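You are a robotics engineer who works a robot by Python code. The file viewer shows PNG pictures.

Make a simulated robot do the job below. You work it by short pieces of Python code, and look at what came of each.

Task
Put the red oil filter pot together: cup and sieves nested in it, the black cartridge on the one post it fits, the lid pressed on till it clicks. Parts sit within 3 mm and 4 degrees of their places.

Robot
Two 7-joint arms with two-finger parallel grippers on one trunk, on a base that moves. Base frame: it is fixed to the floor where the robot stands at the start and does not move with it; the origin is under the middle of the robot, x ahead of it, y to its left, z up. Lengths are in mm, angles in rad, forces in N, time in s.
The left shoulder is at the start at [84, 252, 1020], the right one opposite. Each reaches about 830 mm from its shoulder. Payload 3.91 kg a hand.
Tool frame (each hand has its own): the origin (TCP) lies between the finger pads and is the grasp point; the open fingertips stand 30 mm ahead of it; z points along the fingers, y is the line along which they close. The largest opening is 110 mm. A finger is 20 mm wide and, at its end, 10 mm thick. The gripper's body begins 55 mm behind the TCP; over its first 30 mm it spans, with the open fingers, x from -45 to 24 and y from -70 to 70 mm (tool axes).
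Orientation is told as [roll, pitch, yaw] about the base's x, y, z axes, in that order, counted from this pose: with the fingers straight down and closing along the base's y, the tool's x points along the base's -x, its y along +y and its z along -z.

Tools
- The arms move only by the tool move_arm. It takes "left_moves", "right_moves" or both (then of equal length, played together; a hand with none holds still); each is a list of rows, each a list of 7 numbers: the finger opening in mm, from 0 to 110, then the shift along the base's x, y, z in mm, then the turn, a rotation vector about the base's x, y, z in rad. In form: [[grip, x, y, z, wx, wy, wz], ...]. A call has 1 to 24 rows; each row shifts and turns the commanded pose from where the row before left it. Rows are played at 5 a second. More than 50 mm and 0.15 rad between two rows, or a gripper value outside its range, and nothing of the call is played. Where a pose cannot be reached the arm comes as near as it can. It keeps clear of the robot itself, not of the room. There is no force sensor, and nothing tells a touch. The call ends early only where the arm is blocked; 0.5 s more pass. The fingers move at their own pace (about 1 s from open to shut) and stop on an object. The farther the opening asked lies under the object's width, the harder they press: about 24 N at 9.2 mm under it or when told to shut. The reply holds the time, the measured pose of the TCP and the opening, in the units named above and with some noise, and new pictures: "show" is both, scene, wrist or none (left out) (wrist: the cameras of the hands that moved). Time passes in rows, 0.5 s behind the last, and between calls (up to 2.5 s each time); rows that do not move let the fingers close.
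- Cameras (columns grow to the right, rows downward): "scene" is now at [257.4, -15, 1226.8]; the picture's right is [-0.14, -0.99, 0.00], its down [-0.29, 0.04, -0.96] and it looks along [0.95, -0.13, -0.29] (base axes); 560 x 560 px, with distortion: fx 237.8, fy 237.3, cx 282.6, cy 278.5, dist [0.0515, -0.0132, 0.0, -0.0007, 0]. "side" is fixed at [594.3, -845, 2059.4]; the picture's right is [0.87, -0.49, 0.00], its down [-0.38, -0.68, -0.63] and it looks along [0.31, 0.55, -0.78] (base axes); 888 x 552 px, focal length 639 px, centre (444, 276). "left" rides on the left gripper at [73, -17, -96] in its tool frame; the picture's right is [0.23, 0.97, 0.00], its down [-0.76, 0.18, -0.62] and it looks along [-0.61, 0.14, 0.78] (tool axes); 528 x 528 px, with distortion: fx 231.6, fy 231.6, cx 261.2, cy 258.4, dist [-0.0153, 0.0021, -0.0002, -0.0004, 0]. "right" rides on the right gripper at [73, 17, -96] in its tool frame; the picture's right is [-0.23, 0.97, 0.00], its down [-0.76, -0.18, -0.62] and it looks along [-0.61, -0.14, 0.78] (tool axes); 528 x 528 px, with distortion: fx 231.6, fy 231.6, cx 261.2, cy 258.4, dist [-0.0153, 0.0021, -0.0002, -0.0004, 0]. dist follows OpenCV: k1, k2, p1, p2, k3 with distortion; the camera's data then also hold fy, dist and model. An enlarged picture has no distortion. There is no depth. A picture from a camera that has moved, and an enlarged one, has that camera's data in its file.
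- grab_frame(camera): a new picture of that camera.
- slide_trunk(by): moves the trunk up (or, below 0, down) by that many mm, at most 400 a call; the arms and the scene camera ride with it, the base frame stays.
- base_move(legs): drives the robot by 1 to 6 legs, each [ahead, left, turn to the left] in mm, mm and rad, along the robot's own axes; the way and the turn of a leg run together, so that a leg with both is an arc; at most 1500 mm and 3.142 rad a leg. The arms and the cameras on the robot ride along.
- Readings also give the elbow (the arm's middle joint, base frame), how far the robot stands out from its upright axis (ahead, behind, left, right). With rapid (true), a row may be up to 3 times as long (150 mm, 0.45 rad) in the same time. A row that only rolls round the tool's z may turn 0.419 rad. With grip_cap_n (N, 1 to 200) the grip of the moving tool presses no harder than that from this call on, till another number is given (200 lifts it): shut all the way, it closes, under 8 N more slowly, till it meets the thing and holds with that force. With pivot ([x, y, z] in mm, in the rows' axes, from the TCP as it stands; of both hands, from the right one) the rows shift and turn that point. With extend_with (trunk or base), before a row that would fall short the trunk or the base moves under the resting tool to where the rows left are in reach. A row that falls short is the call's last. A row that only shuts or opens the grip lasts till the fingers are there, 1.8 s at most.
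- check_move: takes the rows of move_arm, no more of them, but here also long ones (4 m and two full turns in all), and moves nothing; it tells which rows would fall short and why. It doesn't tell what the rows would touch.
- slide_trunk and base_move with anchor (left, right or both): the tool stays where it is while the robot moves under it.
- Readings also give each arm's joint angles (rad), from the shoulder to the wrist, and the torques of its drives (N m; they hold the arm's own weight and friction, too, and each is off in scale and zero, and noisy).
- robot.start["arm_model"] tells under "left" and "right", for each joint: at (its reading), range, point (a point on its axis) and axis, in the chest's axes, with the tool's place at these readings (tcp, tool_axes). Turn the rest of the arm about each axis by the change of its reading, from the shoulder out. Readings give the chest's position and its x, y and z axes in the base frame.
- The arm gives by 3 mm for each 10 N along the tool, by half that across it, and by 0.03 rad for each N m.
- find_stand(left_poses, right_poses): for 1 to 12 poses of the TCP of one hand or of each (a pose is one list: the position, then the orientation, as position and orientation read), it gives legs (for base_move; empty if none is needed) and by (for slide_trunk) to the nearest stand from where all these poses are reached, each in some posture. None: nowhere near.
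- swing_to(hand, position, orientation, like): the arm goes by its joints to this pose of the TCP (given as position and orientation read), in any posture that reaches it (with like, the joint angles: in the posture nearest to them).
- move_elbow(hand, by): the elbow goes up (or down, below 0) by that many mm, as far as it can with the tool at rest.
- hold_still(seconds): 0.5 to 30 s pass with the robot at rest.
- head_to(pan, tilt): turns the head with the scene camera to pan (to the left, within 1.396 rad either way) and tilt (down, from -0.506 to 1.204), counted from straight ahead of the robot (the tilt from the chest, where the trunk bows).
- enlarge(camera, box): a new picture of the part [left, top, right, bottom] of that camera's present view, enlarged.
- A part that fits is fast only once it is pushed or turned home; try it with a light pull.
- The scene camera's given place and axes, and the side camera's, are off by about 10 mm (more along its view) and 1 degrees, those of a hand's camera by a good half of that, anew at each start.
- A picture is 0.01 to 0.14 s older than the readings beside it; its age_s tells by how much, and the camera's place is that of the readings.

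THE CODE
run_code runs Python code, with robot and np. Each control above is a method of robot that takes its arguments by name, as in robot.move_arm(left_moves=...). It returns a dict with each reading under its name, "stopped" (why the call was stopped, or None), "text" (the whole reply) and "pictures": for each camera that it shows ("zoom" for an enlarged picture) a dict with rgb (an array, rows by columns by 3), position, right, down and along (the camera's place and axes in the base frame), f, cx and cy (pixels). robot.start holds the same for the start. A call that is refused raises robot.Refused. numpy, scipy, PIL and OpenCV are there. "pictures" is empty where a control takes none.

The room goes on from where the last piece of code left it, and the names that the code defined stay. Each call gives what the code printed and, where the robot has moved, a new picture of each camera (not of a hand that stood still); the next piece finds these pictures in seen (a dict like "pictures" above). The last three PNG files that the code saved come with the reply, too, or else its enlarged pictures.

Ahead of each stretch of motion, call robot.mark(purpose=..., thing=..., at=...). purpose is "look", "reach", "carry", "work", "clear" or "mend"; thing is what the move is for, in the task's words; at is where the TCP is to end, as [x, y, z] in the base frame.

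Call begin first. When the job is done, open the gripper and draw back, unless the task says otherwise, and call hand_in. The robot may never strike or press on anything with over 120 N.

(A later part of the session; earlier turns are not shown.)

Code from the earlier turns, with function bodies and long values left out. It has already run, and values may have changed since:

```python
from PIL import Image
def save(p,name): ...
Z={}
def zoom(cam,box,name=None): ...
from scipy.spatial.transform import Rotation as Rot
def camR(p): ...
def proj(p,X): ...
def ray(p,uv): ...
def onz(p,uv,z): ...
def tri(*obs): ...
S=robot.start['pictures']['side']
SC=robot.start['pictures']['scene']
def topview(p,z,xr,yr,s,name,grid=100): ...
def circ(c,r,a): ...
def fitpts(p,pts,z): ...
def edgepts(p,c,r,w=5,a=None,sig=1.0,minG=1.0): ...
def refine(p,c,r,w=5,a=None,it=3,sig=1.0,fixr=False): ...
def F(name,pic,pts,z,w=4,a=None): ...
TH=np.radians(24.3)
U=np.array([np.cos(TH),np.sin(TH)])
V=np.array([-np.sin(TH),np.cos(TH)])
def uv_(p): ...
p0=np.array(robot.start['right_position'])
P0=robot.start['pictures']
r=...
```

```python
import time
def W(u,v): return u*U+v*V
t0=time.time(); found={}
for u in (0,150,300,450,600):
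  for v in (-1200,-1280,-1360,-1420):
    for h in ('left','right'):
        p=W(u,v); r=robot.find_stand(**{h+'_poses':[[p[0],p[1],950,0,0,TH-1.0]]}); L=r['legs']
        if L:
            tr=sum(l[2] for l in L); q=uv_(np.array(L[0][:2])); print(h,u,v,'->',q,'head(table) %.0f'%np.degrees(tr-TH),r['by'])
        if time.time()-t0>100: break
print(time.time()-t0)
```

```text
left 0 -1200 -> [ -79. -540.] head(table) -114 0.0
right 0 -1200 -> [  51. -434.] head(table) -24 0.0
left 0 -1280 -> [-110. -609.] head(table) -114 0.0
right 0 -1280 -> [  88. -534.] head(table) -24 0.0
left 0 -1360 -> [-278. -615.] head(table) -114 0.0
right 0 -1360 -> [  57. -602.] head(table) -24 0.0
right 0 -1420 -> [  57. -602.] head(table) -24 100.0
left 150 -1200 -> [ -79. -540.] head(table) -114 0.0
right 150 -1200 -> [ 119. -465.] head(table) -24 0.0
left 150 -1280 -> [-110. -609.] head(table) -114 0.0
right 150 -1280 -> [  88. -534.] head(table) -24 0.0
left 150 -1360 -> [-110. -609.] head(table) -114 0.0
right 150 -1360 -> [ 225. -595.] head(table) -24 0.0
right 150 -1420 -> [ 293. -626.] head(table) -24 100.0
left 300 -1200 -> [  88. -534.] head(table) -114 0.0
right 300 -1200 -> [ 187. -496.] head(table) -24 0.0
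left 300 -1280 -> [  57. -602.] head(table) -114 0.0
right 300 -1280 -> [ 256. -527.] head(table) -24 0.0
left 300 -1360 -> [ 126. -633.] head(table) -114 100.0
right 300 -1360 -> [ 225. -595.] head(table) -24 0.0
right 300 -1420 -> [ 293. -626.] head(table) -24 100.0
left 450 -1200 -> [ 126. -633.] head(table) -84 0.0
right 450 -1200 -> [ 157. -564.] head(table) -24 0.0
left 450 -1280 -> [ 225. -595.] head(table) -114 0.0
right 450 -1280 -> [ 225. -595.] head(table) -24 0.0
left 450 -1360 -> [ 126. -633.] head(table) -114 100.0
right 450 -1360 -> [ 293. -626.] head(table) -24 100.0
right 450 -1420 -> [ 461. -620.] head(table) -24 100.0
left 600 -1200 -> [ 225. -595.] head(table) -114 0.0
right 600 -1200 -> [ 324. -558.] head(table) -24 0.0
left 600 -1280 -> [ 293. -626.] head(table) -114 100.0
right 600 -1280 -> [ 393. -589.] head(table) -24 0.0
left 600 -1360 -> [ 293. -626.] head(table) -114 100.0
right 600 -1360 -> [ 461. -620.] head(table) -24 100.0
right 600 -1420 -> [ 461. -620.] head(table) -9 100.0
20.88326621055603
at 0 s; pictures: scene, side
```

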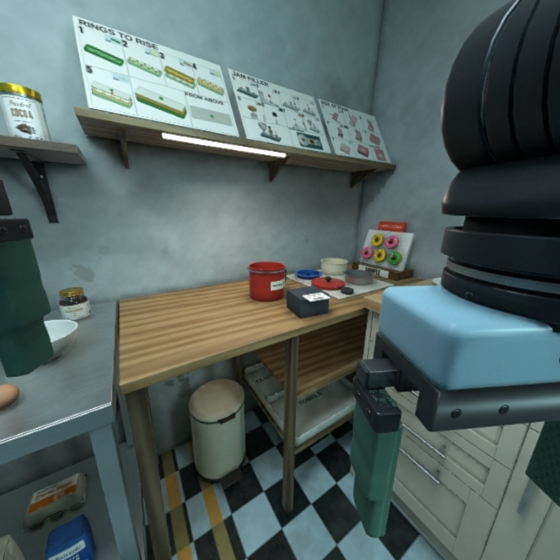

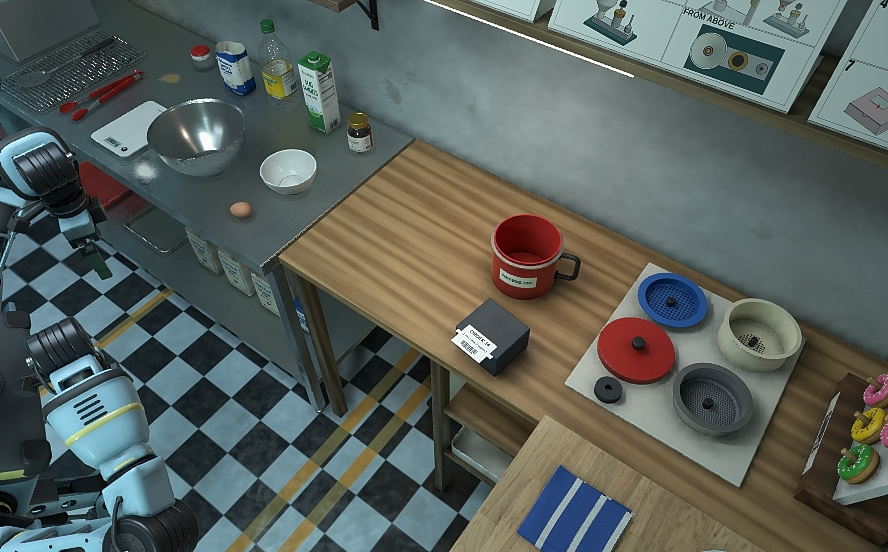

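```python
t0=time.time()
for (x,y) in [(1570,-500),(1540,-490),(1510,-480),(1480,-470),(1450,-460),(1500,-600),(1450,-650),(1400,-700),(1550,-350),(1500,-200),(1450,-100),(1400,0),(1350,100),(1300,200)]:
  for pit in (0,-0.35,-0.5):
    r=robot.find_stand(right_poses=[[x,y,890,0,pit,-0.2]]); L=r['legs']
    if L:
        tr=sum(l[2] for l in L); q=uv_(np.array(L[0][:2])); print(x,y,pit,'->',L[0][:2],q,'head %.2f (table %.0f)'%(tr,np.degrees(tr-TH)),r['by'])
    else: print(x,y,pit,None)
print(time.time()-t0)
```

```text
1570 -500 0 None
1570 -500 -0.35 None
1570 -500 -0.5 -> [675.0, -300.0] [ 492. -551.] head 0.52 (table 6) 0.0
1540 -490 0 None
1540 -490 -0.35 -> [675.0, -300.0] [ 492. -551.] head 0.52 (table 6) 0.0
1540 -490 -0.5 -> [675.0, -300.0] [ 492. -551.] head 0.52 (table 6) 0.0
1510 -480 0 None
1510 -480 -0.35 -> [675.0, -300.0] [ 492. -551.] head 0.52 (table 6) 0.0
1510 -480 -0.5 -> [675.0, -300.0] [ 492. -551.] head 0.52 (table 6) 0.0
1480 -470 0 -> [675.0, -300.0] [ 492. -551.] head 0.52 (table 6) 0.0
1480 -470 -0.35 -> [675.0, -300.0] [ 492. -551.] head 0.52 (table 6) 0.0
1480 -470 -0.5 -> [675.0, -300.0] [ 492. -551.] head 0.52 (table 6) 0.0
1450 -460 0 -> [675.0, -300.0] [ 492. -551.] head 0.52 (table 6) 0.0
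1450 -460 -0.35 -> [675.0, -300.0] [ 492. -551.] head 0.52 (table 6) 0.0
1450 -460 -0.5 -> [675.0, -300.0] [ 492. -551.] head 0.52 (table 6) 0.0
1500 -600 0 None
1500 -600 -0.35 -> [675.0, -375.0] [ 461. -620.] head 0.52 (table 6) -100.0
1500 -600 -0.5 -> [675.0, -375.0] [ 461. -620.] head 0.52 (table 6) -100.0
1450 -650 0 -> [675.0, -375.0] [ 461. -620.] head 0.52 (table 6) -100.0
1450 -650 -0.35 -> [675.0, -375.0] [ 461. -620.] head 0.52 (table 6) -100.0
1450 -650 -0.5 -> [675.0, -300.0] [ 492. -551.] head 0.52 (table 6) 0.0
1400 -700 0 -> [675.0, -375.0] [ 461. -620.] head 0.52 (table 6) -100.0
1400 -700 -0.35 -> [675.0, -300.0] [ 492. -551.] head 0.52 (table 6) 0.0
1400 -700 -0.5 -> [675.0, -300.0] [ 492. -551.] head 0.26 (table -9) 0.0
1550 -350 0 None
1550 -350 -0.35 -> [675.0, -300.0] [ 492. -551.] head 1.05 (table 36) 200.0
1550 -350 -0.5 -> [675.0, -300.0] [ 492. -551.] head 0.52 (table 6) -100.0
1500 -200 0 -> [675.0, -300.0] [ 492. -551.] head 1.57 (table 66) 200.0
1500 -200 -0.35 -> [600.0, -150.0] [ 485. -384.] head 1.05 (table 36) 0.0
1500 -200 -0.5 -> [600.0, -150.0] [ 485. -384.] head 1.05 (table 36) 0.0
1450 -100 0 -> [600.0, -75.0] [ 516. -315.] head 1.05 (table 36) 0.0
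1450 -100 -0.35 -> [600.0, -75.0] [ 516. -315.] head 1.05 (table 36) 0.0
1450 -100 -0.5 -> [600.0, -75.0] [ 516. -315.] head 1.05 (table 36) 0.0
1400 0 0 -> [600.0, -75.0] [ 516. -315.] head 1.05 (table 36) 0.0
1400 0 -0.35 -> [600.0, -75.0] [ 516. -315.] head 1.05 (table 36) 0.0
1400 0 -0.5 -> [600.0, -75.0] [ 516. -315.] head 1.05 (table 36) 0.0
1350 100 0 -> [600.0, -75.0] [ 516. -315.] head 1.57 (table 66) 0.0
1350 100 -0.35 -> [600.0, -75.0] [ 516. -315.] head 1.05 (table 36) 0.0
1350 100 -0.5 -> [525.0, 0.0] [ 478. -216.] head 1.05 (table 36) 0.0
1300 200 0 -> [600.0, -75.0] [ 516. -315.] head 1.57 (table 66) 0.0
1300 200 -0.35 -> [600.0, -75.0] [ 516. -315.] head 1.05 (table 36) 0.0
1300 200 -0.5 -> [525.0, 0.0] [ 478. -216.] head 1.05 (table 36) 0.0
21.457603216171265
at 0 s; pictures: scene, side
```

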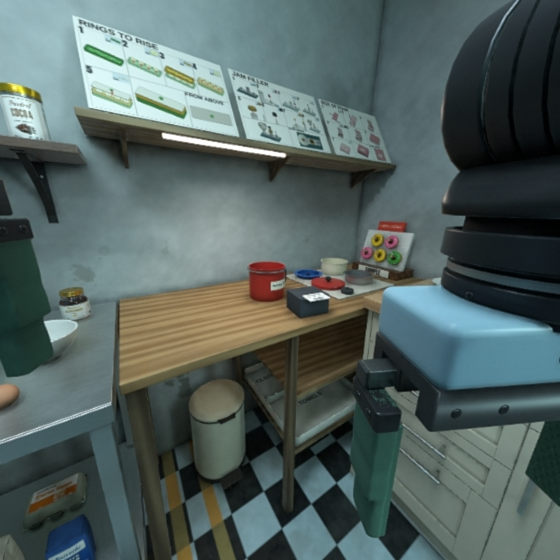

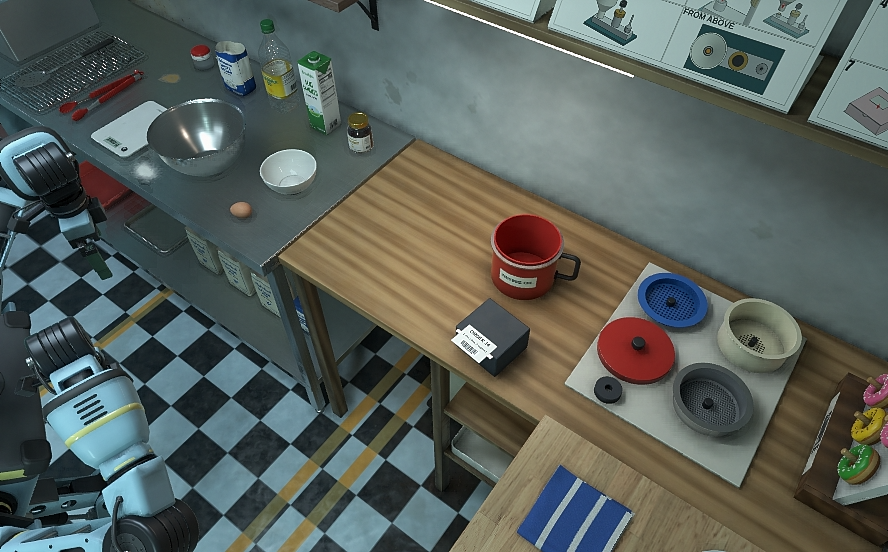

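```python
AM=robot.start['arm_model']
R0=np.array([[-1,0,0],[0,1,0],[0,0,-1]],float)
def ori2R(o): return Rot.from_euler('xyz',o).as_matrix()@R0
def R2ori(R): return Rot.from_matrix(R@R0.T).as_euler('xyz')
def rv(a,t):
    a=np.array(a,float);a/=np.linalg.norm(a);K=np.array([[0,-a[2],a[1]],[a[2],0,-a[0]],[-a[1],a[0],0]]);return np.eye(3)+np.sin(t)*K+(1-np.cos(t))*K@K
def fk(h,q,full=False):
    m=AM[h]; R=np.eye(3); t=np.zeros(3); pts=[];axs=[]
    for i in range(7):
        p=np.array(m['point'][i]); Ri=rv(m['axis'][i],q[i]-m['at'][i])
        pts.append(R@p+t); axs.append(R@np.array(m['axis'][i]))
        t=R@(p-Ri@p)+t; R=R@Ri
    P=R@np.array(m['tcp'])+t; RR=R@np.array(m['tool_axes']).T
    return (P,RR,np.array(pts),np.array(axs)) if full else (P,RR)
def chest(r): return np.array(r['chest position']),np.array(r['chest axes']).T
cp,cR=chest(robot.start)
P,RR,pts,axs=fk('right',robot.start['right_joint angles'],True)
print(cp+cR@P,R2ori(cR@RR)); print((cp+pts@cR.T).round(0))
def ik(h,C,P,R,q0,w=0.02,it=80):
    cp,cR=C; Pl=cR.T@(np.array(P)-cp); Rl=cR.T@R; rg=np.array(AM[h]['range']); q=np.array(q0,float); mid=rg.mean(1); half=(rg[:,1]-rg[:,0])/2
    for i in range(it):
        p,r,pts,axs=fk(h,q,True)
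        e=np.r_[(Pl-p)/300,Rot.from_matrix(Rl@r.T).as_rotvec()]
        J=np.r_[np.cross(axs,p-pts).T/300,axs.T]
        n=np.linalg.norm(e); e=e*min(1,0.3/max(n,1e-9))
        Ji=J.T@np.linalg.inv(J@J.T+1e-3*np.eye(6))
        g=-((q-mid)/half)**5*w*(10 if i<it-15 else 0)
        q=np.clip(q+Ji@e+(np.eye(7)-Ji@J)@g,rg[:,0],rg[:,1])
    p,r,pts,axs=fk(h,q,True)
    return q,np.linalg.norm(Pl-p),np.linalg.norm(Rot.from_matrix(Rl@r.T).as_rotvec()),cp+cR@pts[3],np.minimum(q-rg[:,0],rg[:,1]-q).min()
def chest_at(x,y,hd,dz,bow,fx=67.5):
    Rz=rv([0,0,1],hd); return np.array([x,y,0])+Rz@np.array([fx,0,1031.5+dz]),Rz@rv([0,1,0],bow)
q0=robot.start['right_joint angles']
for C,nm in [(chest_at(690,-320,0.75,0,0.605),'0'),(chest_at(690,-320,0.75,120,0.605),'120 same bow'),(chest_at(690,-320,0.75,120,0.3),'120 half bow')]:
    print(nm); q=q0
    for n,P,o in [('pot hi',(1236,-83,1050),(0,0,0.3)),('cart',(1215,-438,890),(0,0,0)),('lid',(1331,-388,905),(0,0,0)),('grey',(1376,-564,890),(0,0,0)),('blue',(1488,-327,890),(0,0,0)),('cup',(1560,-500,890),(0,-0.3,0)),('cuphi',(1560,-500,1000),(0,-0.3,0)),('cuppot',(1226,-83,1050),(0,-0.3,0.3))]:
        q,e,er,el,mg=ik('right',C,P,ori2R(o),q); print('  ',n,q.round(2),'err %.1f %.3f'%(e,er),el.round(0),'%.2f'%mg)
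```

```text
[ 340.609 -131.922 1085.209] [-0.002 -0.001 -0.001]
[[  84. -181. 1020.]
 [  84. -251. 1020.]
 [ 165. -303. 1047.]
 [ 361. -403. 1129.]
 [ 372. -318. 1187.]
 [ 340. -132. 1275.]
 [ 340. -132. 1220.]]
0
   pot hi [ 2.62  0.57 -1.59  1.4  -1.23  1.84 -1.82] err 0.0 0.000 [1224. -377. 1147.] 0.16
   cart [ 1.43  1.95 -0.76  2.37 -1.32  1.46 -1.88] err 0.0 0.000 [1094. -721. 1107.] 0.15
   lid [ 1.86  1.49 -1.    1.91 -1.51  1.82 -1.97] err 0.0 0.000 [1188. -651. 1019.] 0.19
   grey [ 1.27  1.94 -0.8   1.68 -1.29  1.44 -2.55] err 0.0 0.000 [1107. -711. 1112.] 0.45
   blue [ 2.28  1.05 -1.54  1.08 -1.58  1.7  -2.37] err 0.0 0.000 [1249. -518. 1041.] 0.31
   cup [ 2.15  1.33 -1.35  1.04 -1.81  1.47 -2.7 ] err 0.0 0.000 [1218. -605. 1024.] 0.31
   cuphi [ 2.47  1.22 -1.4   0.88 -1.9   1.69 -2.8 ] err 0.0 0.000 [1228. -576. 1066.] 0.20
   cuppot [ 2.63  0.61 -1.55  1.66 -1.48  1.79 -1.66] err 0.0 0.000 [1227. -391. 1147.] 0.21
120 same bow
   pot hi [ 2.41  0.65 -1.61  1.59 -1.38  1.67 -1.74] err 0.0 0.000 [1246. -389. 1204.] 0.34
   cart [ 1.47  1.83 -1.2   2.37 -1.68  1.23 -1.8 ] err 0.0 0.000 [1121. -712. 1185.] 0.15
   lid [ 1.56  1.51 -1.07  1.93 -1.64  1.48 -1.98] err 0.0 0.000 [1183. -657. 1125.] 0.53
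   grey [ 1.3   1.83 -1.1   1.68 -1.4   1.17 -2.52] err 0.0 0.000 [1127. -706. 1194.] 0.48
   blue [ 2.    1.05 -1.48  1.07 -1.62  1.48 -2.37] err 0.0 0.000 [1248. -519. 1110.] 0.53
   cup [ 1.86  1.32 -1.37  1.03 -1.72  1.17 -2.66] err 0.0 0.000 [1216. -605. 1111.] 0.34
   cuphi [ 2.11  1.33 -1.34  1.05 -1.8   1.44 -2.69] err 0.0 0.000 [1217. -606. 1141.] 0.31
   cuppot [ 2.42  0.68 -1.61  1.83 -1.66  1.64 -1.55] err 0.0 0.000 [1247. -398. 1207.] 0.37
120 half bow
   pot hi [ 2.16  0.65 -1.71  1.61 -1.34  1.6  -1.75] err 0.0 0.000 [1245. -391. 1223.] 0.41
   cart [ 1.22  1.82 -1.27  2.37 -1.71  1.23 -1.8 ] err 0.0 0.000 [1122. -712. 1186.] 0.14
   lid [ 1.28  1.52 -1.11  1.94 -1.65  1.46 -1.97] err 0.0 0.000 [1184. -657. 1131.] 0.55
   grey [ 1.02  1.83 -1.13  1.69 -1.41  1.16 -2.52] err 0.0 0.000 [1128. -705. 1198.] 0.48
   blue [ 1.7   1.06 -1.51  1.09 -1.6   1.46 -2.36] err 0.0 0.000 [1250. -520. 1116.] 0.55
   cup [ 1.57  1.33 -1.41  1.03 -1.71  1.15 -2.65] err 0.0 0.000 [1217. -605. 1118.] 0.35
   cuphi [ 1.87  1.35 -1.44  1.06 -1.77  1.41 -2.68] err 0.0 0.000 [1217. -608. 1149.] 0.32
   cuppot [ 2.2   0.67 -1.73  1.85 -1.61  1.56 -1.53] err 0.0 0.000 [1245. -400. 1230.] 0.45
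at 0 s; pictures: none, as the robot has not moved
```

```python
robot.mark(purpose='reach',thing='cup',at=[1000,-130,1194])
r=robot.slide_trunk(by=110); print(r['text']); last=r
```

```text
clock: 1.9
left_position: [395.2, 180.5, 1273.2]
left_orientation: [-0.001, 0.002, 0.002]
left_width: 110.2
left_joint angles: [2.766, 0.634, -1.45, 1.662, 2.251, -2.012, 1.223]
left_joint torques: [11.71, -2.98, 5.18, -4.6, 0.42, 0.0, 0.03]
left_elbow: [280.7, 424.4, 1312.0]
right_position: [341.5, -132.9, 1194.0]
right_orientation: [0.0, 0.006, 0.001]
right_width: 110.1
right_joint angles: [2.395, 0.557, -1.079, 2.004, -0.969, 2.011, -1.478]
right_joint torques: [18.73, -1.09, 8.75, -2.73, 0.14, -0.01, 0.0]
right_elbow: [342.0, -406.6, 1236.8]
trunk travel left (down, up): [-390.0, 125.0]
robot x, y, heading: [-3.6, -3.2, 0.002]
stands out: [443.0, 294.0, 495.0, 479.0]
chest position: [49.2, -1.0, 1134.6]
chest axes: [[0.8849, 0.0, -0.4658], [0.0, 1.0, 0.0], [0.4658, 0.0, 0.8849]]
head pan, tilt: [-0.14, 0.297]
at 2 s; pictures: scene, right, left, side
```

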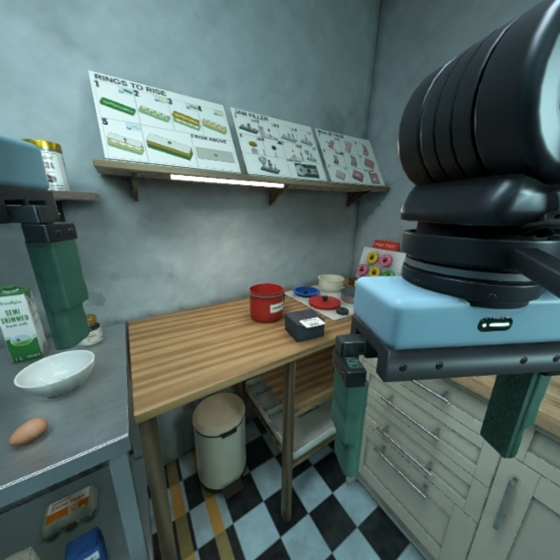

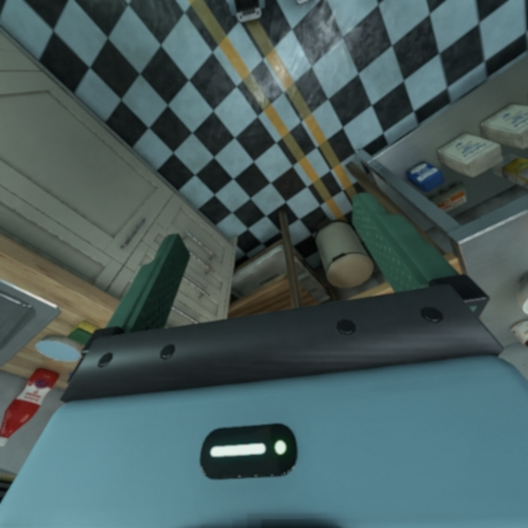

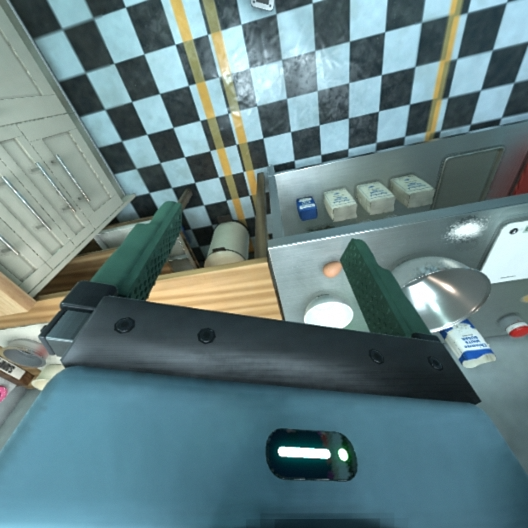

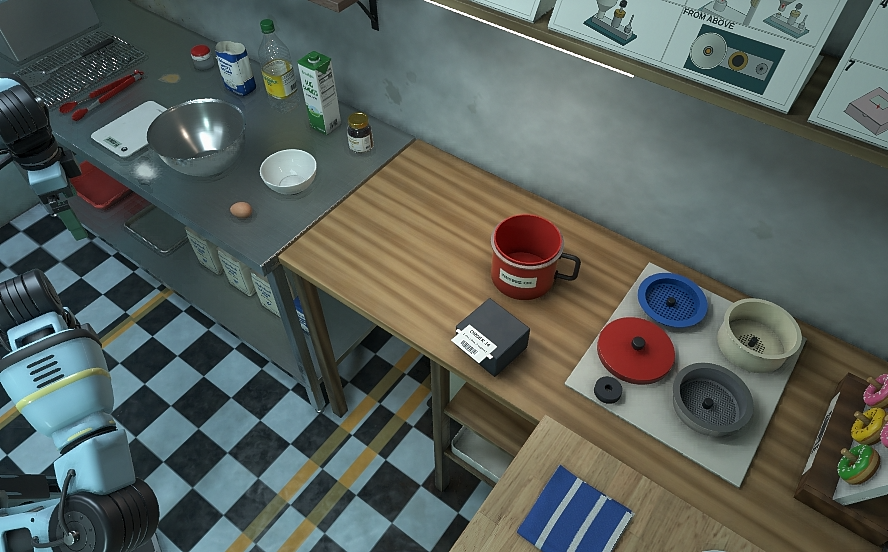

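```python
zoom('right',[200,0,340,100],'w2'); zoom('left',[200,0,340,100],'w3')
for (x,y) in [(1570,-500),(1540,-490),(1510,-480),(1500,-600),(1450,-650),(1550,-350),(1500,-200),(1450,-100),(1400,0)]:
  for pit in (0,-0.3):
    r=robot.find_stand(right_poses=[[x,y,890,0,pit,-0.2]]); L=r['legs']
    if L:
        tr=sum(l[2] for l in L); q=uv_(np.array(L[0][:2])); print(x,y,pit,'->',L[0][:2],q,'head %.2f (table %.0f)'%(tr,np.degrees(tr-TH)),r['by'])
    else: print(x,y,pit,None)
```

```text
1570 -500 0 None
1570 -500 -0.3 None
1540 -490 0 None
1540 -490 -0.3 -> [675.0, -300.0] [ 492. -551.] head 1.05 (table 36) 100.0
1510 -480 0 None
1510 -480 -0.3 -> [675.0, -300.0] [ 492. -551.] head 0.52 (table 6) -100.0
1500 -600 0 None
1500 -600 -0.3 -> [675.0, -375.0] [ 461. -620.] head 0.52 (table 6) -200.0
1450 -650 0 -> [675.0, -375.0] [ 461. -620.] head 0.52 (table 6) -200.0
1450 -650 -0.3 -> [675.0, -375.0] [ 461. -620.] head 0.52 (table 6) -200.0
1550 -350 0 None
1550 -350 -0.3 -> [675.0, -300.0] [ 492. -551.] head 1.57 (table 66) 100.0
1500 -200 0 -> [675.0, -300.0] [ 492. -551.] head 1.57 (table 66) 100.0
1500 -200 -0.3 -> [675.0, -300.0] [ 492. -551.] head 1.57 (table 66) 100.0
1450 -100 0 -> [600.0, -75.0] [ 516. -315.] head 1.05 (table 36) -100.0
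1450 -100 -0.3 -> [600.0, -75.0] [ 516. -315.] head 1.05 (table 36) -100.0
1400 0 0 -> [600.0, -75.0] [ 516. -315.] head 1.05 (table 36) -100.0
1400 0 -0.3 -> [600.0, -75.0] [ 516. -315.] head 1.05 (table 36) -100.0
at 2 s; pictures: scene, side, w2.png, w3.png
```

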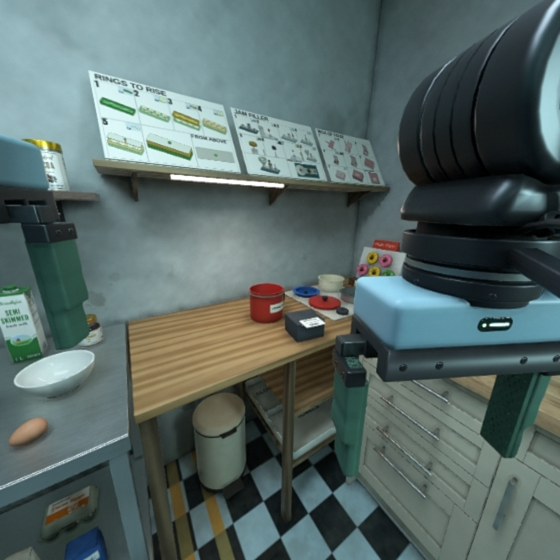

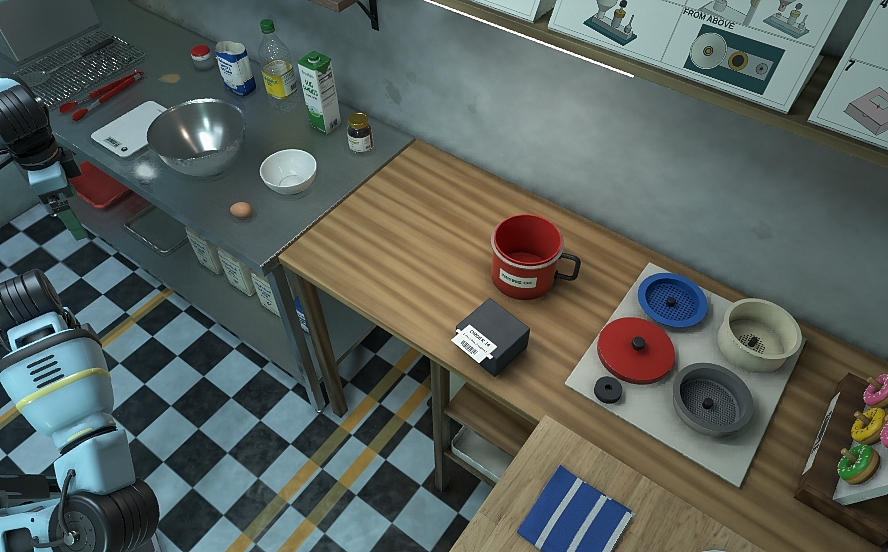

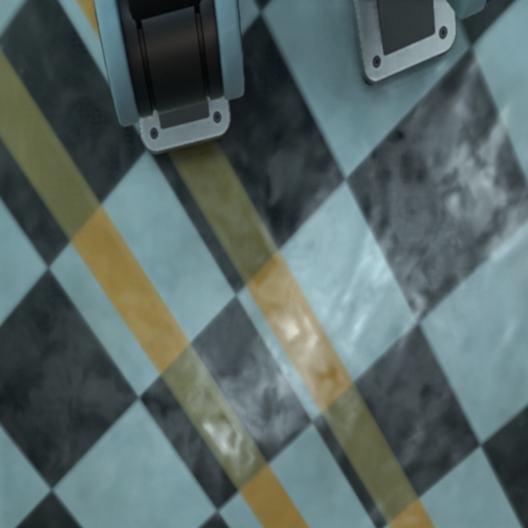

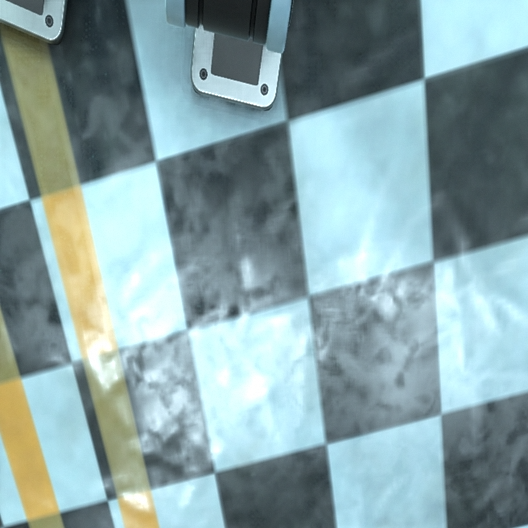

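```python
SC1=seen['scene']
print('lamp end',tri((S,(633,75)),(SC,(286,156)),(SC1,(284,187))))
print('shelf right end',tri((SC,(396,166)),(SC1,(389,188))))
robot.mark(purpose='reach',thing='cup',at=[1051,-184,1194])
r=robot.base_move(legs=[[376,-320,0.65]]); print(r['text']); last=r
```

```text
lamp end (array([1338.1, -176.6, 1421.4]), array([8.7, 5. , 4.8]))
shelf right end (array([1634.6, -846.7, 1433.3]), array([2.3, 2.3]))
clock: 5.7
left_position: [657.7, 191.9, 1274.2]
left_orientation: [0.0, 0.003, 0.639]
left_width: 110.2
left_joint angles: [2.768, 0.635, -1.449, 1.662, 2.251, -2.012, 1.225]
left_joint torques: [11.46, -2.64, 4.92, -4.37, 0.34, 0.07, 0.03]
left_elbow: [419.2, 322.0, 1317.3]
right_position: [802.0, -89.6, 1194.4]
right_orientation: [0.0, 0.002, 0.639]
right_width: 110.1
right_joint angles: [2.396, 0.555, -1.079, 2.004, -0.969, 2.011, -1.477]
right_joint torques: [17.73, -0.68, 8.46, -2.43, 0.09, -0.12, -0.06]
right_elbow: [961.2, -304.7, 1240.0]
trunk travel left (down, up): [-390.0, 124.0]
robot x, y, heading: [450.2, -181.6, 0.637]
stands out: [441.0, 295.0, 495.0, 479.0]
chest position: [487.4, -157.4, 1135.2]
chest axes: [[0.7101, 0.5283, -0.4655], [-0.5968, 0.8024, 0.0002], [0.3736, 0.2777, 0.885]]
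head pan, tilt: [-0.14, 0.297]
at 6 s; pictures: scene, right, left, side
```

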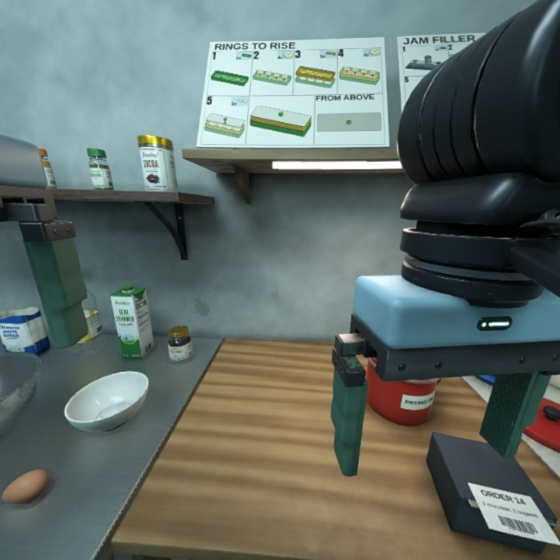

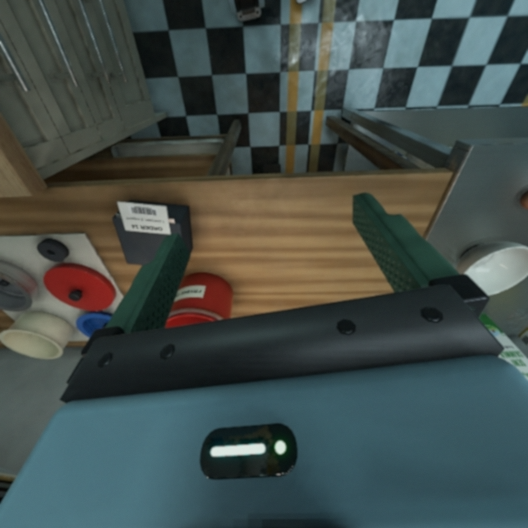

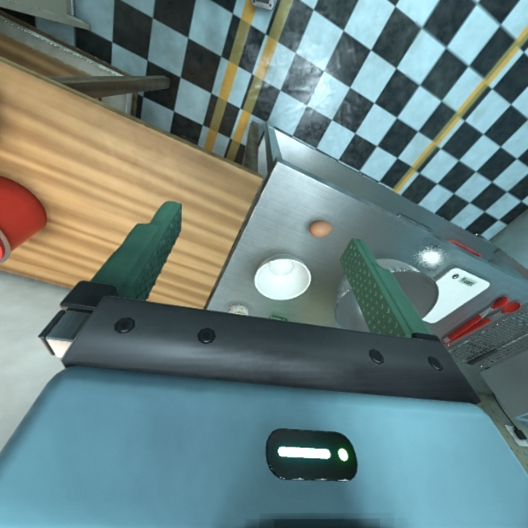

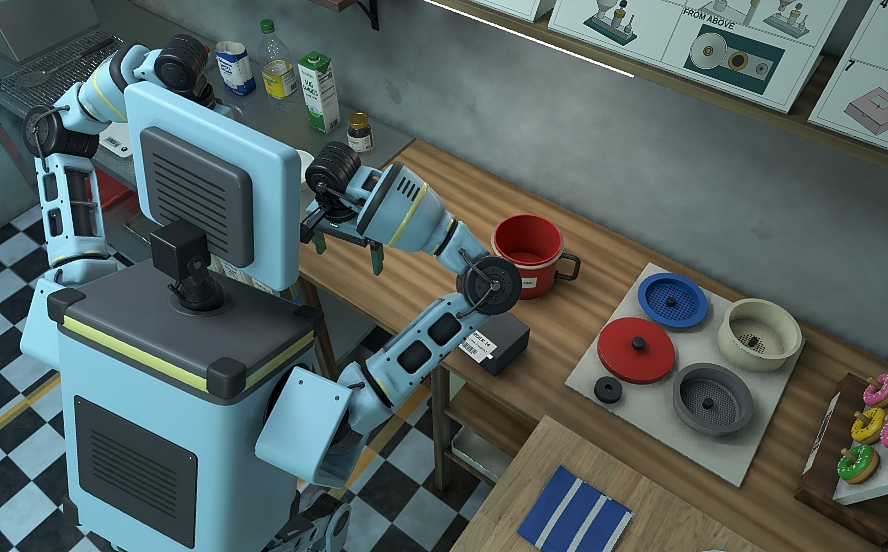

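```python
H1=seen['right']; S1=seen['side']; SC2=seen['scene']; L1=seen['left']
print('leg foot',uv_(onz(H1,[(238,121)],0)[0]),uv_(onz(L1,[(166,82)],0)[0]),uv_(onz(S,[(441,488)],0)[0]))
print('cabinet bottom edge z=100',[uv_(p) for p in onz(H1,[(127,5),(155,115)],100)])
print('counter edge',[uv_(p) for p in onz(H1,[(0,120),(46,186)],897)])
print('table edge',[uv_(p) for p in onz(H1,[(60,187),(250,177),(450,168)],850)])
print('toe',uv_(onz(H1,[(250,20)],15)[0]),'robot',uv_(np.array(last['robot x, y, heading'])))
print('lid knob',tri((H1,(76,296)),(Z['lid0'],(443,159))), 'cart',tri((H1,(52,251)),(Z['lid0'],(261,436))))
zoom('right',[0,0,280,200],'w4')
zoom('right',[0,225,140,365],'h1')
zoom('side',[60,380,400,552],'w5')
```

```text
leg foot [ 792. -526.] [ 824. -521.] [ 809. -545.]
cabinet bottom edge z=100 [array([ 411., -884.]), array([ 749., -882.])]
counter edge [array([ 664., -800.]), array([ 766., -790.])]
table edge [array([ 786., -809.]), array([ 773., -434.]), array([760., -59.])]
toe [ 446. -452.] robot [ 336. -351.]
lid knob (array([1339.2, -382.5,  883. ]), array([0.4, 0.4])) cart (array([1217.6, -435.4,  866.2]), array([1.3, 1.3]))
at 6 s; pictures: w4.png, h1.png, w5.png
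```

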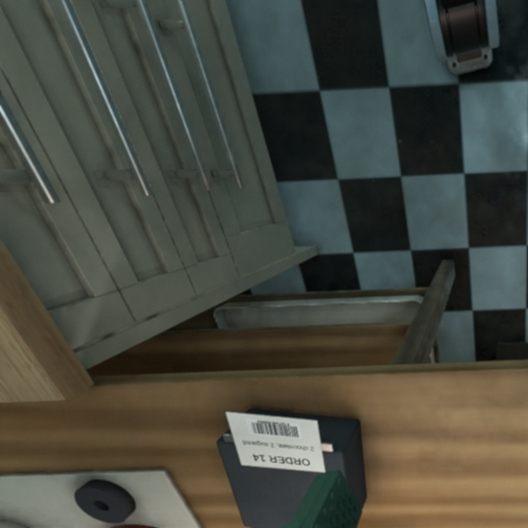

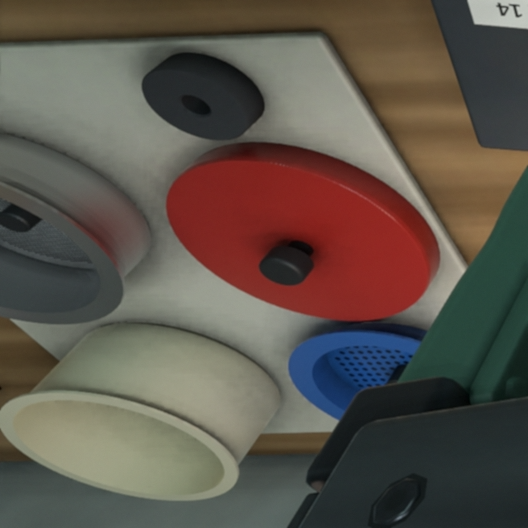

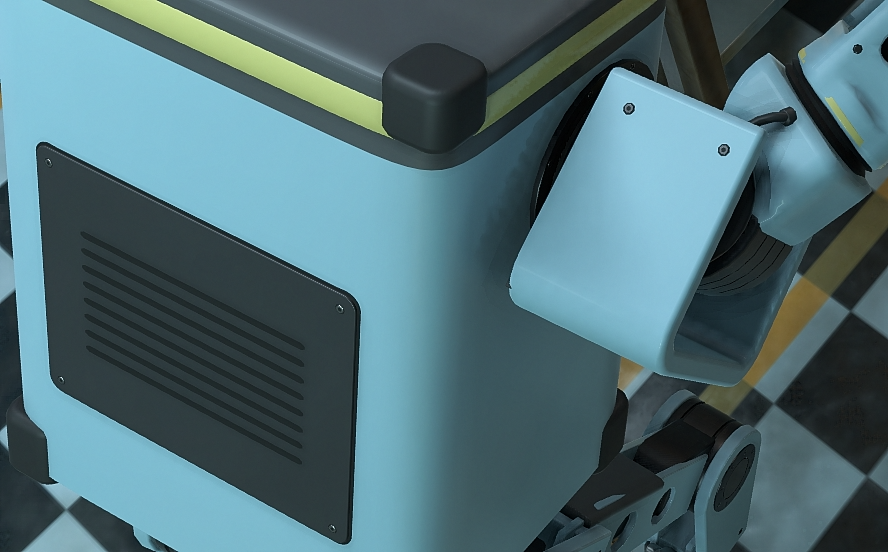

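```python
print('counter top edge',[uv_(p) for p in onz(Z['w4'],[(0,302),(65,398)],897)])
print('counter corner',tri((Z['w4'],(65,398)),(S,(545,415))))
print('table top edge',[uv_(p) for p in onz(Z['w4'],[(100,383),(520,372)],850)])
def chest_move(r,x,y,hd):
    cp,cR=chest(r); x0,y0,h0=r['robot x, y, heading']; Rz=rv([0,0,1],hd-h0)
    return np.array([x,y,0])+Rz@(cp-np.array([x0,y0,0])),Rz@cR
for u,v in [(520,-548),(545,-555)]:
    p=W(u,v); C=chest_move(last,p[0],p[1],0.637); print(u,v,p,'shoulder',C[0]+C[1]@np.array([20,-252,0])); q=last['right_joint angles']
    for n,P,o in [('pot hi',(1236,-83,1050),(0,0,0.3)),('cart',(1215,-438,890),(0,0,0)),('lid',(1331,-388,905),(0,0,0)),('grey',(1376,-564,890),(0,0,0)),('blue',(1488,-327,890),(0,0,0)),('cup',(1565,-500,890),(0,-0.3,0)),('cup.2',(1567,-500,890),(0,-0.2,0)),('cuphi',(1565,-500,1000),(0,-0.3,0)),('cuppot',(1226,-83,1050),(0,-0.3,0.3))]:
        q,e,er,el,mg=ik('right',C,P,ori2R(o),q); print('  ',n,q.round(2),'err %.1f %.3f'%(e,er),el.round(0),'%.2f'%mg)
```

```text
counter top edge [array([ 697., -826.]), array([ 781., -825.])]
counter corner (array([1053.8, -432.2,  895.4]), array([0.8, 0.8]))
table top edge [array([ 784., -827.]), array([ 779., -384.])]
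520 -548 [ 699.44  -285.462] shoulder [ 901.235 -452.9   1125.84 ]
   pot hi [ 2.34  0.52 -1.66  1.49 -1.33  1.65 -1.83] err 0.0 0.000 [1218. -390. 1210.] 0.36
   cart [ 1.52  1.67 -1.23  2.3  -1.66  1.4  -1.85] err 0.0 0.000 [1102. -720. 1136.] 0.21
   lid [ 1.79  1.36 -1.35  1.84 -1.64  1.54 -2.02] err 0.0 0.000 [1170. -651. 1106.] 0.46
   grey [ 1.43  1.63 -1.12  1.6  -1.54  1.4  -2.53] err 0.0 0.000 [1111. -713. 1132.] 0.47
   blue [ 1.97  0.86 -1.56  0.9  -1.58  1.49 -2.46] err 0.0 0.000 [1232. -497. 1105.] 0.52
   cup [ 1.9   1.1  -1.49  0.81 -1.69  1.2  -2.77] err 0.0 0.000 [1211. -575. 1100.] 0.23
   cup.2 [ 1.92  0.98 -1.49  0.56 -1.63  1.3  -2.92] err 0.0 0.000 [1224. -536. 1101.] 0.08
   cuphi [ 2.15  1.1  -1.52  0.81 -1.73  1.42 -2.8 ] err 0.0 0.000 [1212. -575. 1144.] 0.21
   cuppot [ 2.36  0.56 -1.66  1.75 -1.6   1.59 -1.63] err 0.0 0.000 [1220. -404. 1213.] 0.42
545 -555 [ 725.105 -281.553] shoulder [ 926.901 -448.992 1125.84 ]
   pot hi [ 2.35  0.53 -1.65  1.58 -1.31  1.64 -1.75] err 0.0 0.000 [1244. -390. 1212.] 0.37
   cart [ 1.48  1.72 -1.21  2.39 -1.68  1.37 -1.8 ] err 0.0 0.000 [1117. -723. 1146.] 0.12
   lid [ 1.71  1.4  -1.29  1.95 -1.64  1.54 -1.97] err 0.0 0.000 [1185. -660. 1106.] 0.46
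   grey [ 1.31  1.72 -1.07  1.71 -1.5   1.33 -2.49] err 0.0 0.000 [1120. -720. 1152.] 0.51
   blue [ 1.96  0.95 -1.55  1.11 -1.59  1.49 -2.35] err 0.0 0.000 [1252. -524. 1105.] 0.52
   cup [ 1.86  1.22 -1.46  1.03 -1.73  1.21 -2.66] err 0.0 0.000 [1221. -606. 1101.] 0.34
   cup.2 [ 1.9   1.13 -1.48  0.86 -1.66  1.3  -2.76] err 0.0 0.000 [1233. -581. 1102.] 0.24
   cuphi [ 2.12  1.21 -1.47  1.03 -1.76  1.45 -2.69] err 0.0 0.000 [1222. -605. 1138.] 0.31
   cuppot [ 2.38  0.55 -1.65  1.82 -1.59  1.6  -1.55] err 0.0 0.000 [1244. -399. 1218.] 0.41
at 6 s; pictures: none, as the robot has not moved
```

```python
robot.mark(purpose='reach',thing='cup',at=[1075,-187,1194])
r=robot.base_move(legs=[[162,-238,0]]); print(r['text']); last=r
```

```text
clock: 12.2
left_position: [887.3, 112.9, 1274.7]
left_orientation: [0.002, 0.001, 0.65]
left_width: 110.2
left_joint angles: [2.768, 0.635, -1.449, 1.662, 2.251, -2.012, 1.225]
left_joint torques: [11.31, -2.54, 4.88, -4.35, 0.35, 0.12, 0.02]
left_elbow: [647.4, 243.3, 1314.1]
right_position: [1034.1, -169.1, 1195.0]
right_orientation: [0.001, 0.004, 0.647]
right_width: 110.1
right_joint angles: [2.396, 0.555, -1.079, 2.004, -0.969, 2.011, -1.477]
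right_joint torques: [18.1, -0.59, 8.53, -2.53, 0.08, -0.1, -0.05]
right_elbow: [1196.3, -385.8, 1239.0]
trunk travel left (down, up): [-390.0, 124.0]
robot x, y, heading: [680.1, -268.1, 0.647]
stands out: [441.0, 295.0, 495.0, 478.0]
chest position: [720.2, -238.6, 1133.5]
chest axes: [[0.7061, 0.5338, -0.4653], [-0.6031, 0.7977, 0.0], [0.3712, 0.2806, 0.8851]]
head pan, tilt: [-0.14, 0.297]
stopped in leg 1: the robot was blocked (the scanner: something stands in the base's way); the commanded pose is now the measured one
at 12 s; pictures: scene, right, left, side
```

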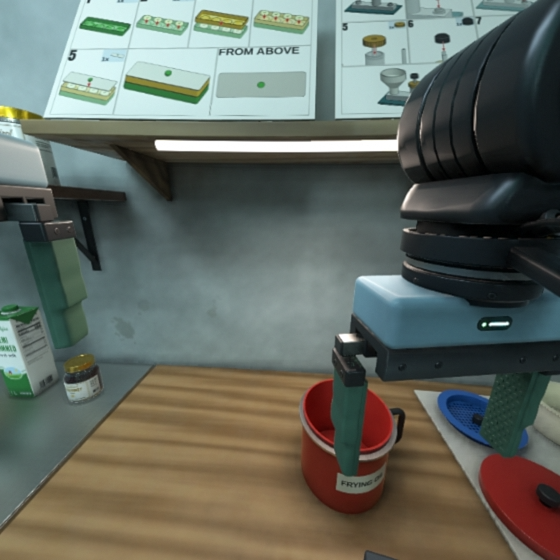

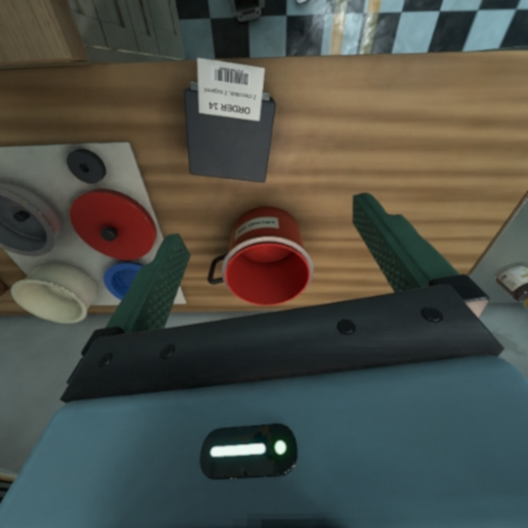

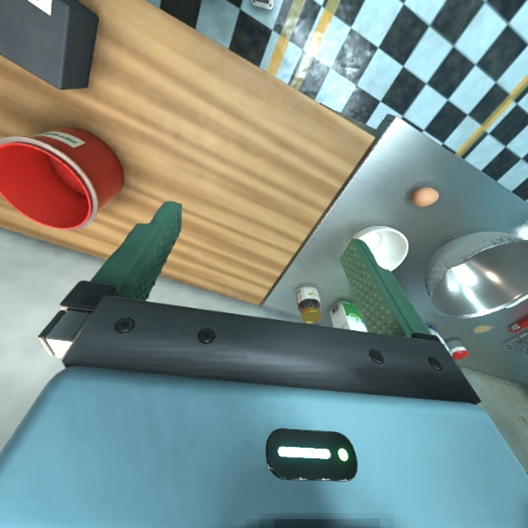

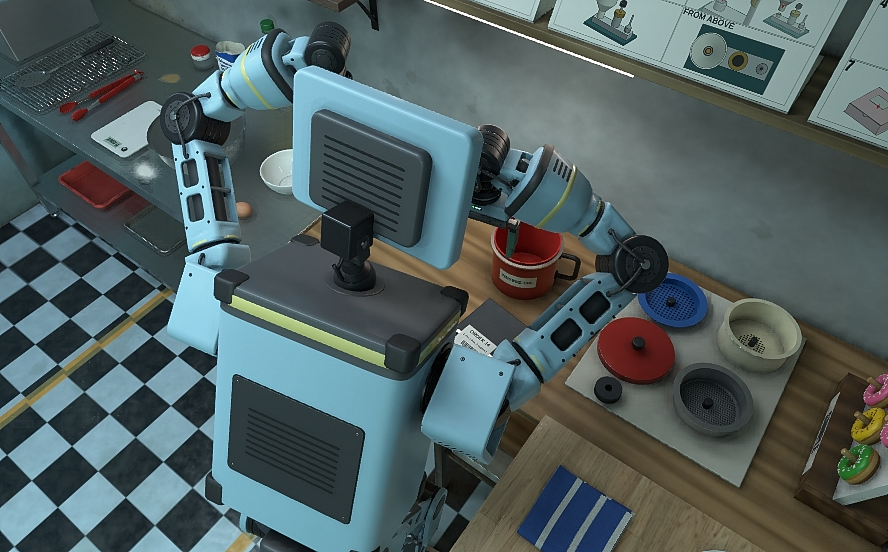

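```python
H2=seen['right']; L2=seen['left']; SC3=seen['scene']; S2=seen['side']
for i in range(5):
    r=robot.grab_frame(camera='right'); p=r['pictures']['right']; print(p['position'],p['along'],p['age_s'])
print(r['text'])
zoom('right',[200,195,324,319],'h2pot'); zoom('right',[0,240,110,350],'h2cup'); zoom('right',[50,140,174,264],'h2lid')
p0=np.array(last['right_position']); Rc=ori2R(last['right_orientation'])
for t in (0.25,0.3,0.35,0.4):
  for yaw in (-0.1,0.1):
    tgt=np.array([1570,-500,872])-ori2R((0,-t,yaw))[:,2]*20
    w=Rot.from_matrix(ori2R((0,-t,yaw))@Rc.T).as_rotvec()
    q,e,er,el,mg=ik('right',chest(last),tgt,ori2R((0,-t,yaw)),last['right_joint angles'])
    print(t,yaw,q.round(2),round(e,1),robot.check_move(right_moves=[[40,*(tgt+[0,0,120]-p0),*w],[40,0,0,-120,0,0,0]])['text'])
```

```text
[ 965.6 -198.9 1290.2] [ 0.566  0.253 -0.784] 0.025
[ 965.6 -198.9 1290.2] [ 0.566  0.253 -0.784] 0.025
[ 965.6 -198.9 1290.2] [ 0.566  0.253 -0.784] 0.025
[ 965.6 -198.9 1290.2] [ 0.566  0.253 -0.784] 0.025
[ 965.6 -198.9 1290.2] [ 0.566  0.253 -0.784] 0.025
taken
0.25 -0.1 [ 1.93  0.96 -1.49  0.45 -1.64  1.25 -2.9 ] 0.0 every row is in reach
0.25 0.1 [ 1.92  0.97 -1.46  0.42 -1.6   1.25 -3.  ] 0.2 right hand would fall short: row 1, 2 (row 1: joint 7 at its end (1 is at the shoulder); short by 19.0 mm and 0.017 rad; another posture of the arm reaches the last pose; with extend_with the robot looks for a place from which the rows are in reach)
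0.3 -0.1 [ 1.91  1.05 -1.49  0.62 -1.68  1.2  -2.8 ] 0.0 every row is in reach
0.3 0.1 [ 1.9   1.06 -1.46  0.6  -1.62  1.19 -3.  ] 0.0 right hand would fall short: row 1 (row 1: joint 7 at its end (1 is at the shoulder); short by 6.0 mm and 0.0 rad; another posture of the arm reaches the last pose; with extend_with the robot looks for a place from which the rows are in reach)
0.35 -0.1 [ 1.89  1.1  -1.49  0.75 -1.72  1.15 -2.72] 0.0 every row is in reach
0.35 0.1 [ 1.87  1.12 -1.45  0.73 -1.65  1.14 -2.97] 0.0 every row is in reach
0.4 -0.1 [ 1.88  1.15 -1.49  0.84 -1.76  1.11 -2.65] 0.0 every row is in reach
0.4 0.1 [ 1.85  1.17 -1.44  0.82 -1.68  1.08 -2.92] 0.0 every row is in reach
at 12 s; pictures: scene, side, h2pot.png, h2cup.png, h2lid.png
```

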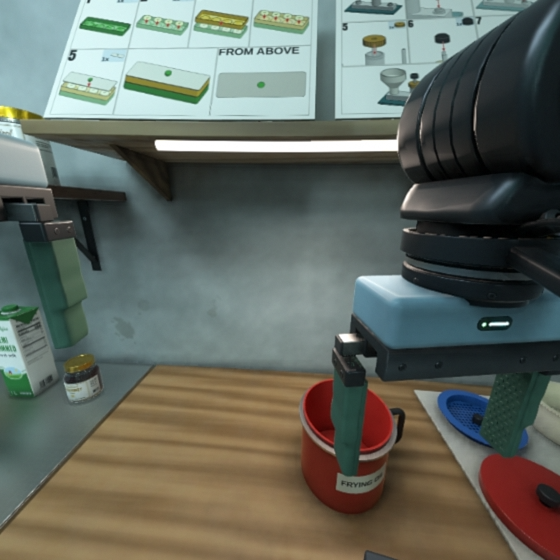

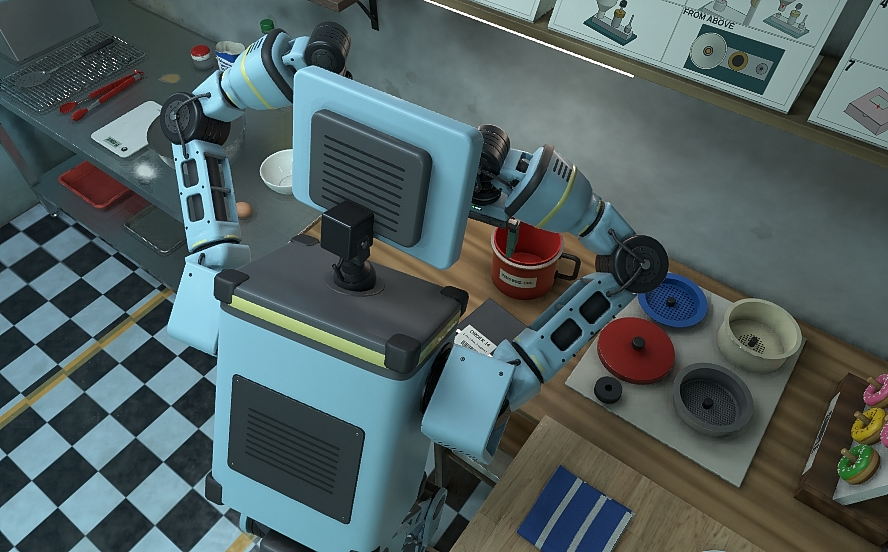

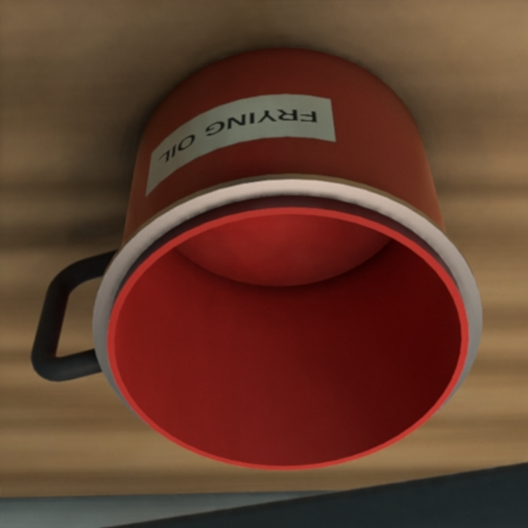

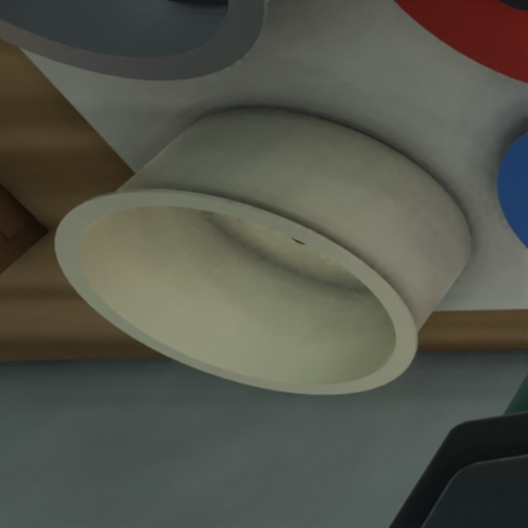

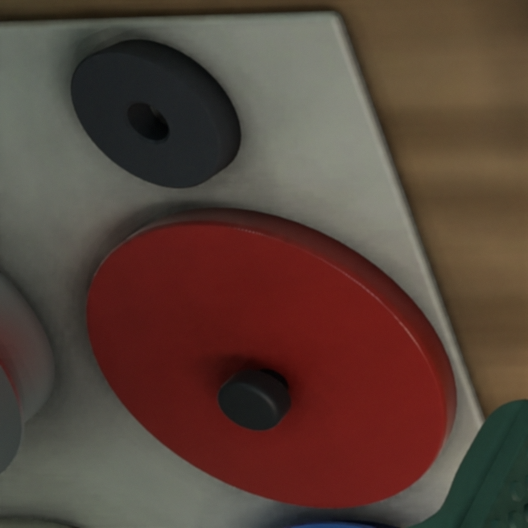

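```python
zoom('left',[0,120,124,244],'l2pot'); zoom('scene',[290,370,430,520],'s3pot'); zoom('right',[0,170,100,270],'h2grey'); zoom('scene',[420,380,560,560],'s3lid')
zoom('right',[130,215,218,303],'fA'); zoom('right',[335,180,423,268],'fB')
def mont(names,out):
    ims=[Z[n]['rgb'] if isinstance(n,str) else n for n in names]; h=max(i.shape[0] for i in ims)
    Image.fromarray(np.concatenate([np.pad(i,((0,h-i.shape[0]),(0,0),(0,0))) for i in ims],1)).save(out)
mont(['l2pot','s3pot'],'m1.png'); mont(['h2grey','s3lid'],'m2.png'); mont(['fA','fB'],'m3.png')
```

```text
at 12 s; pictures: m1.png, m2.png, m3.png
```

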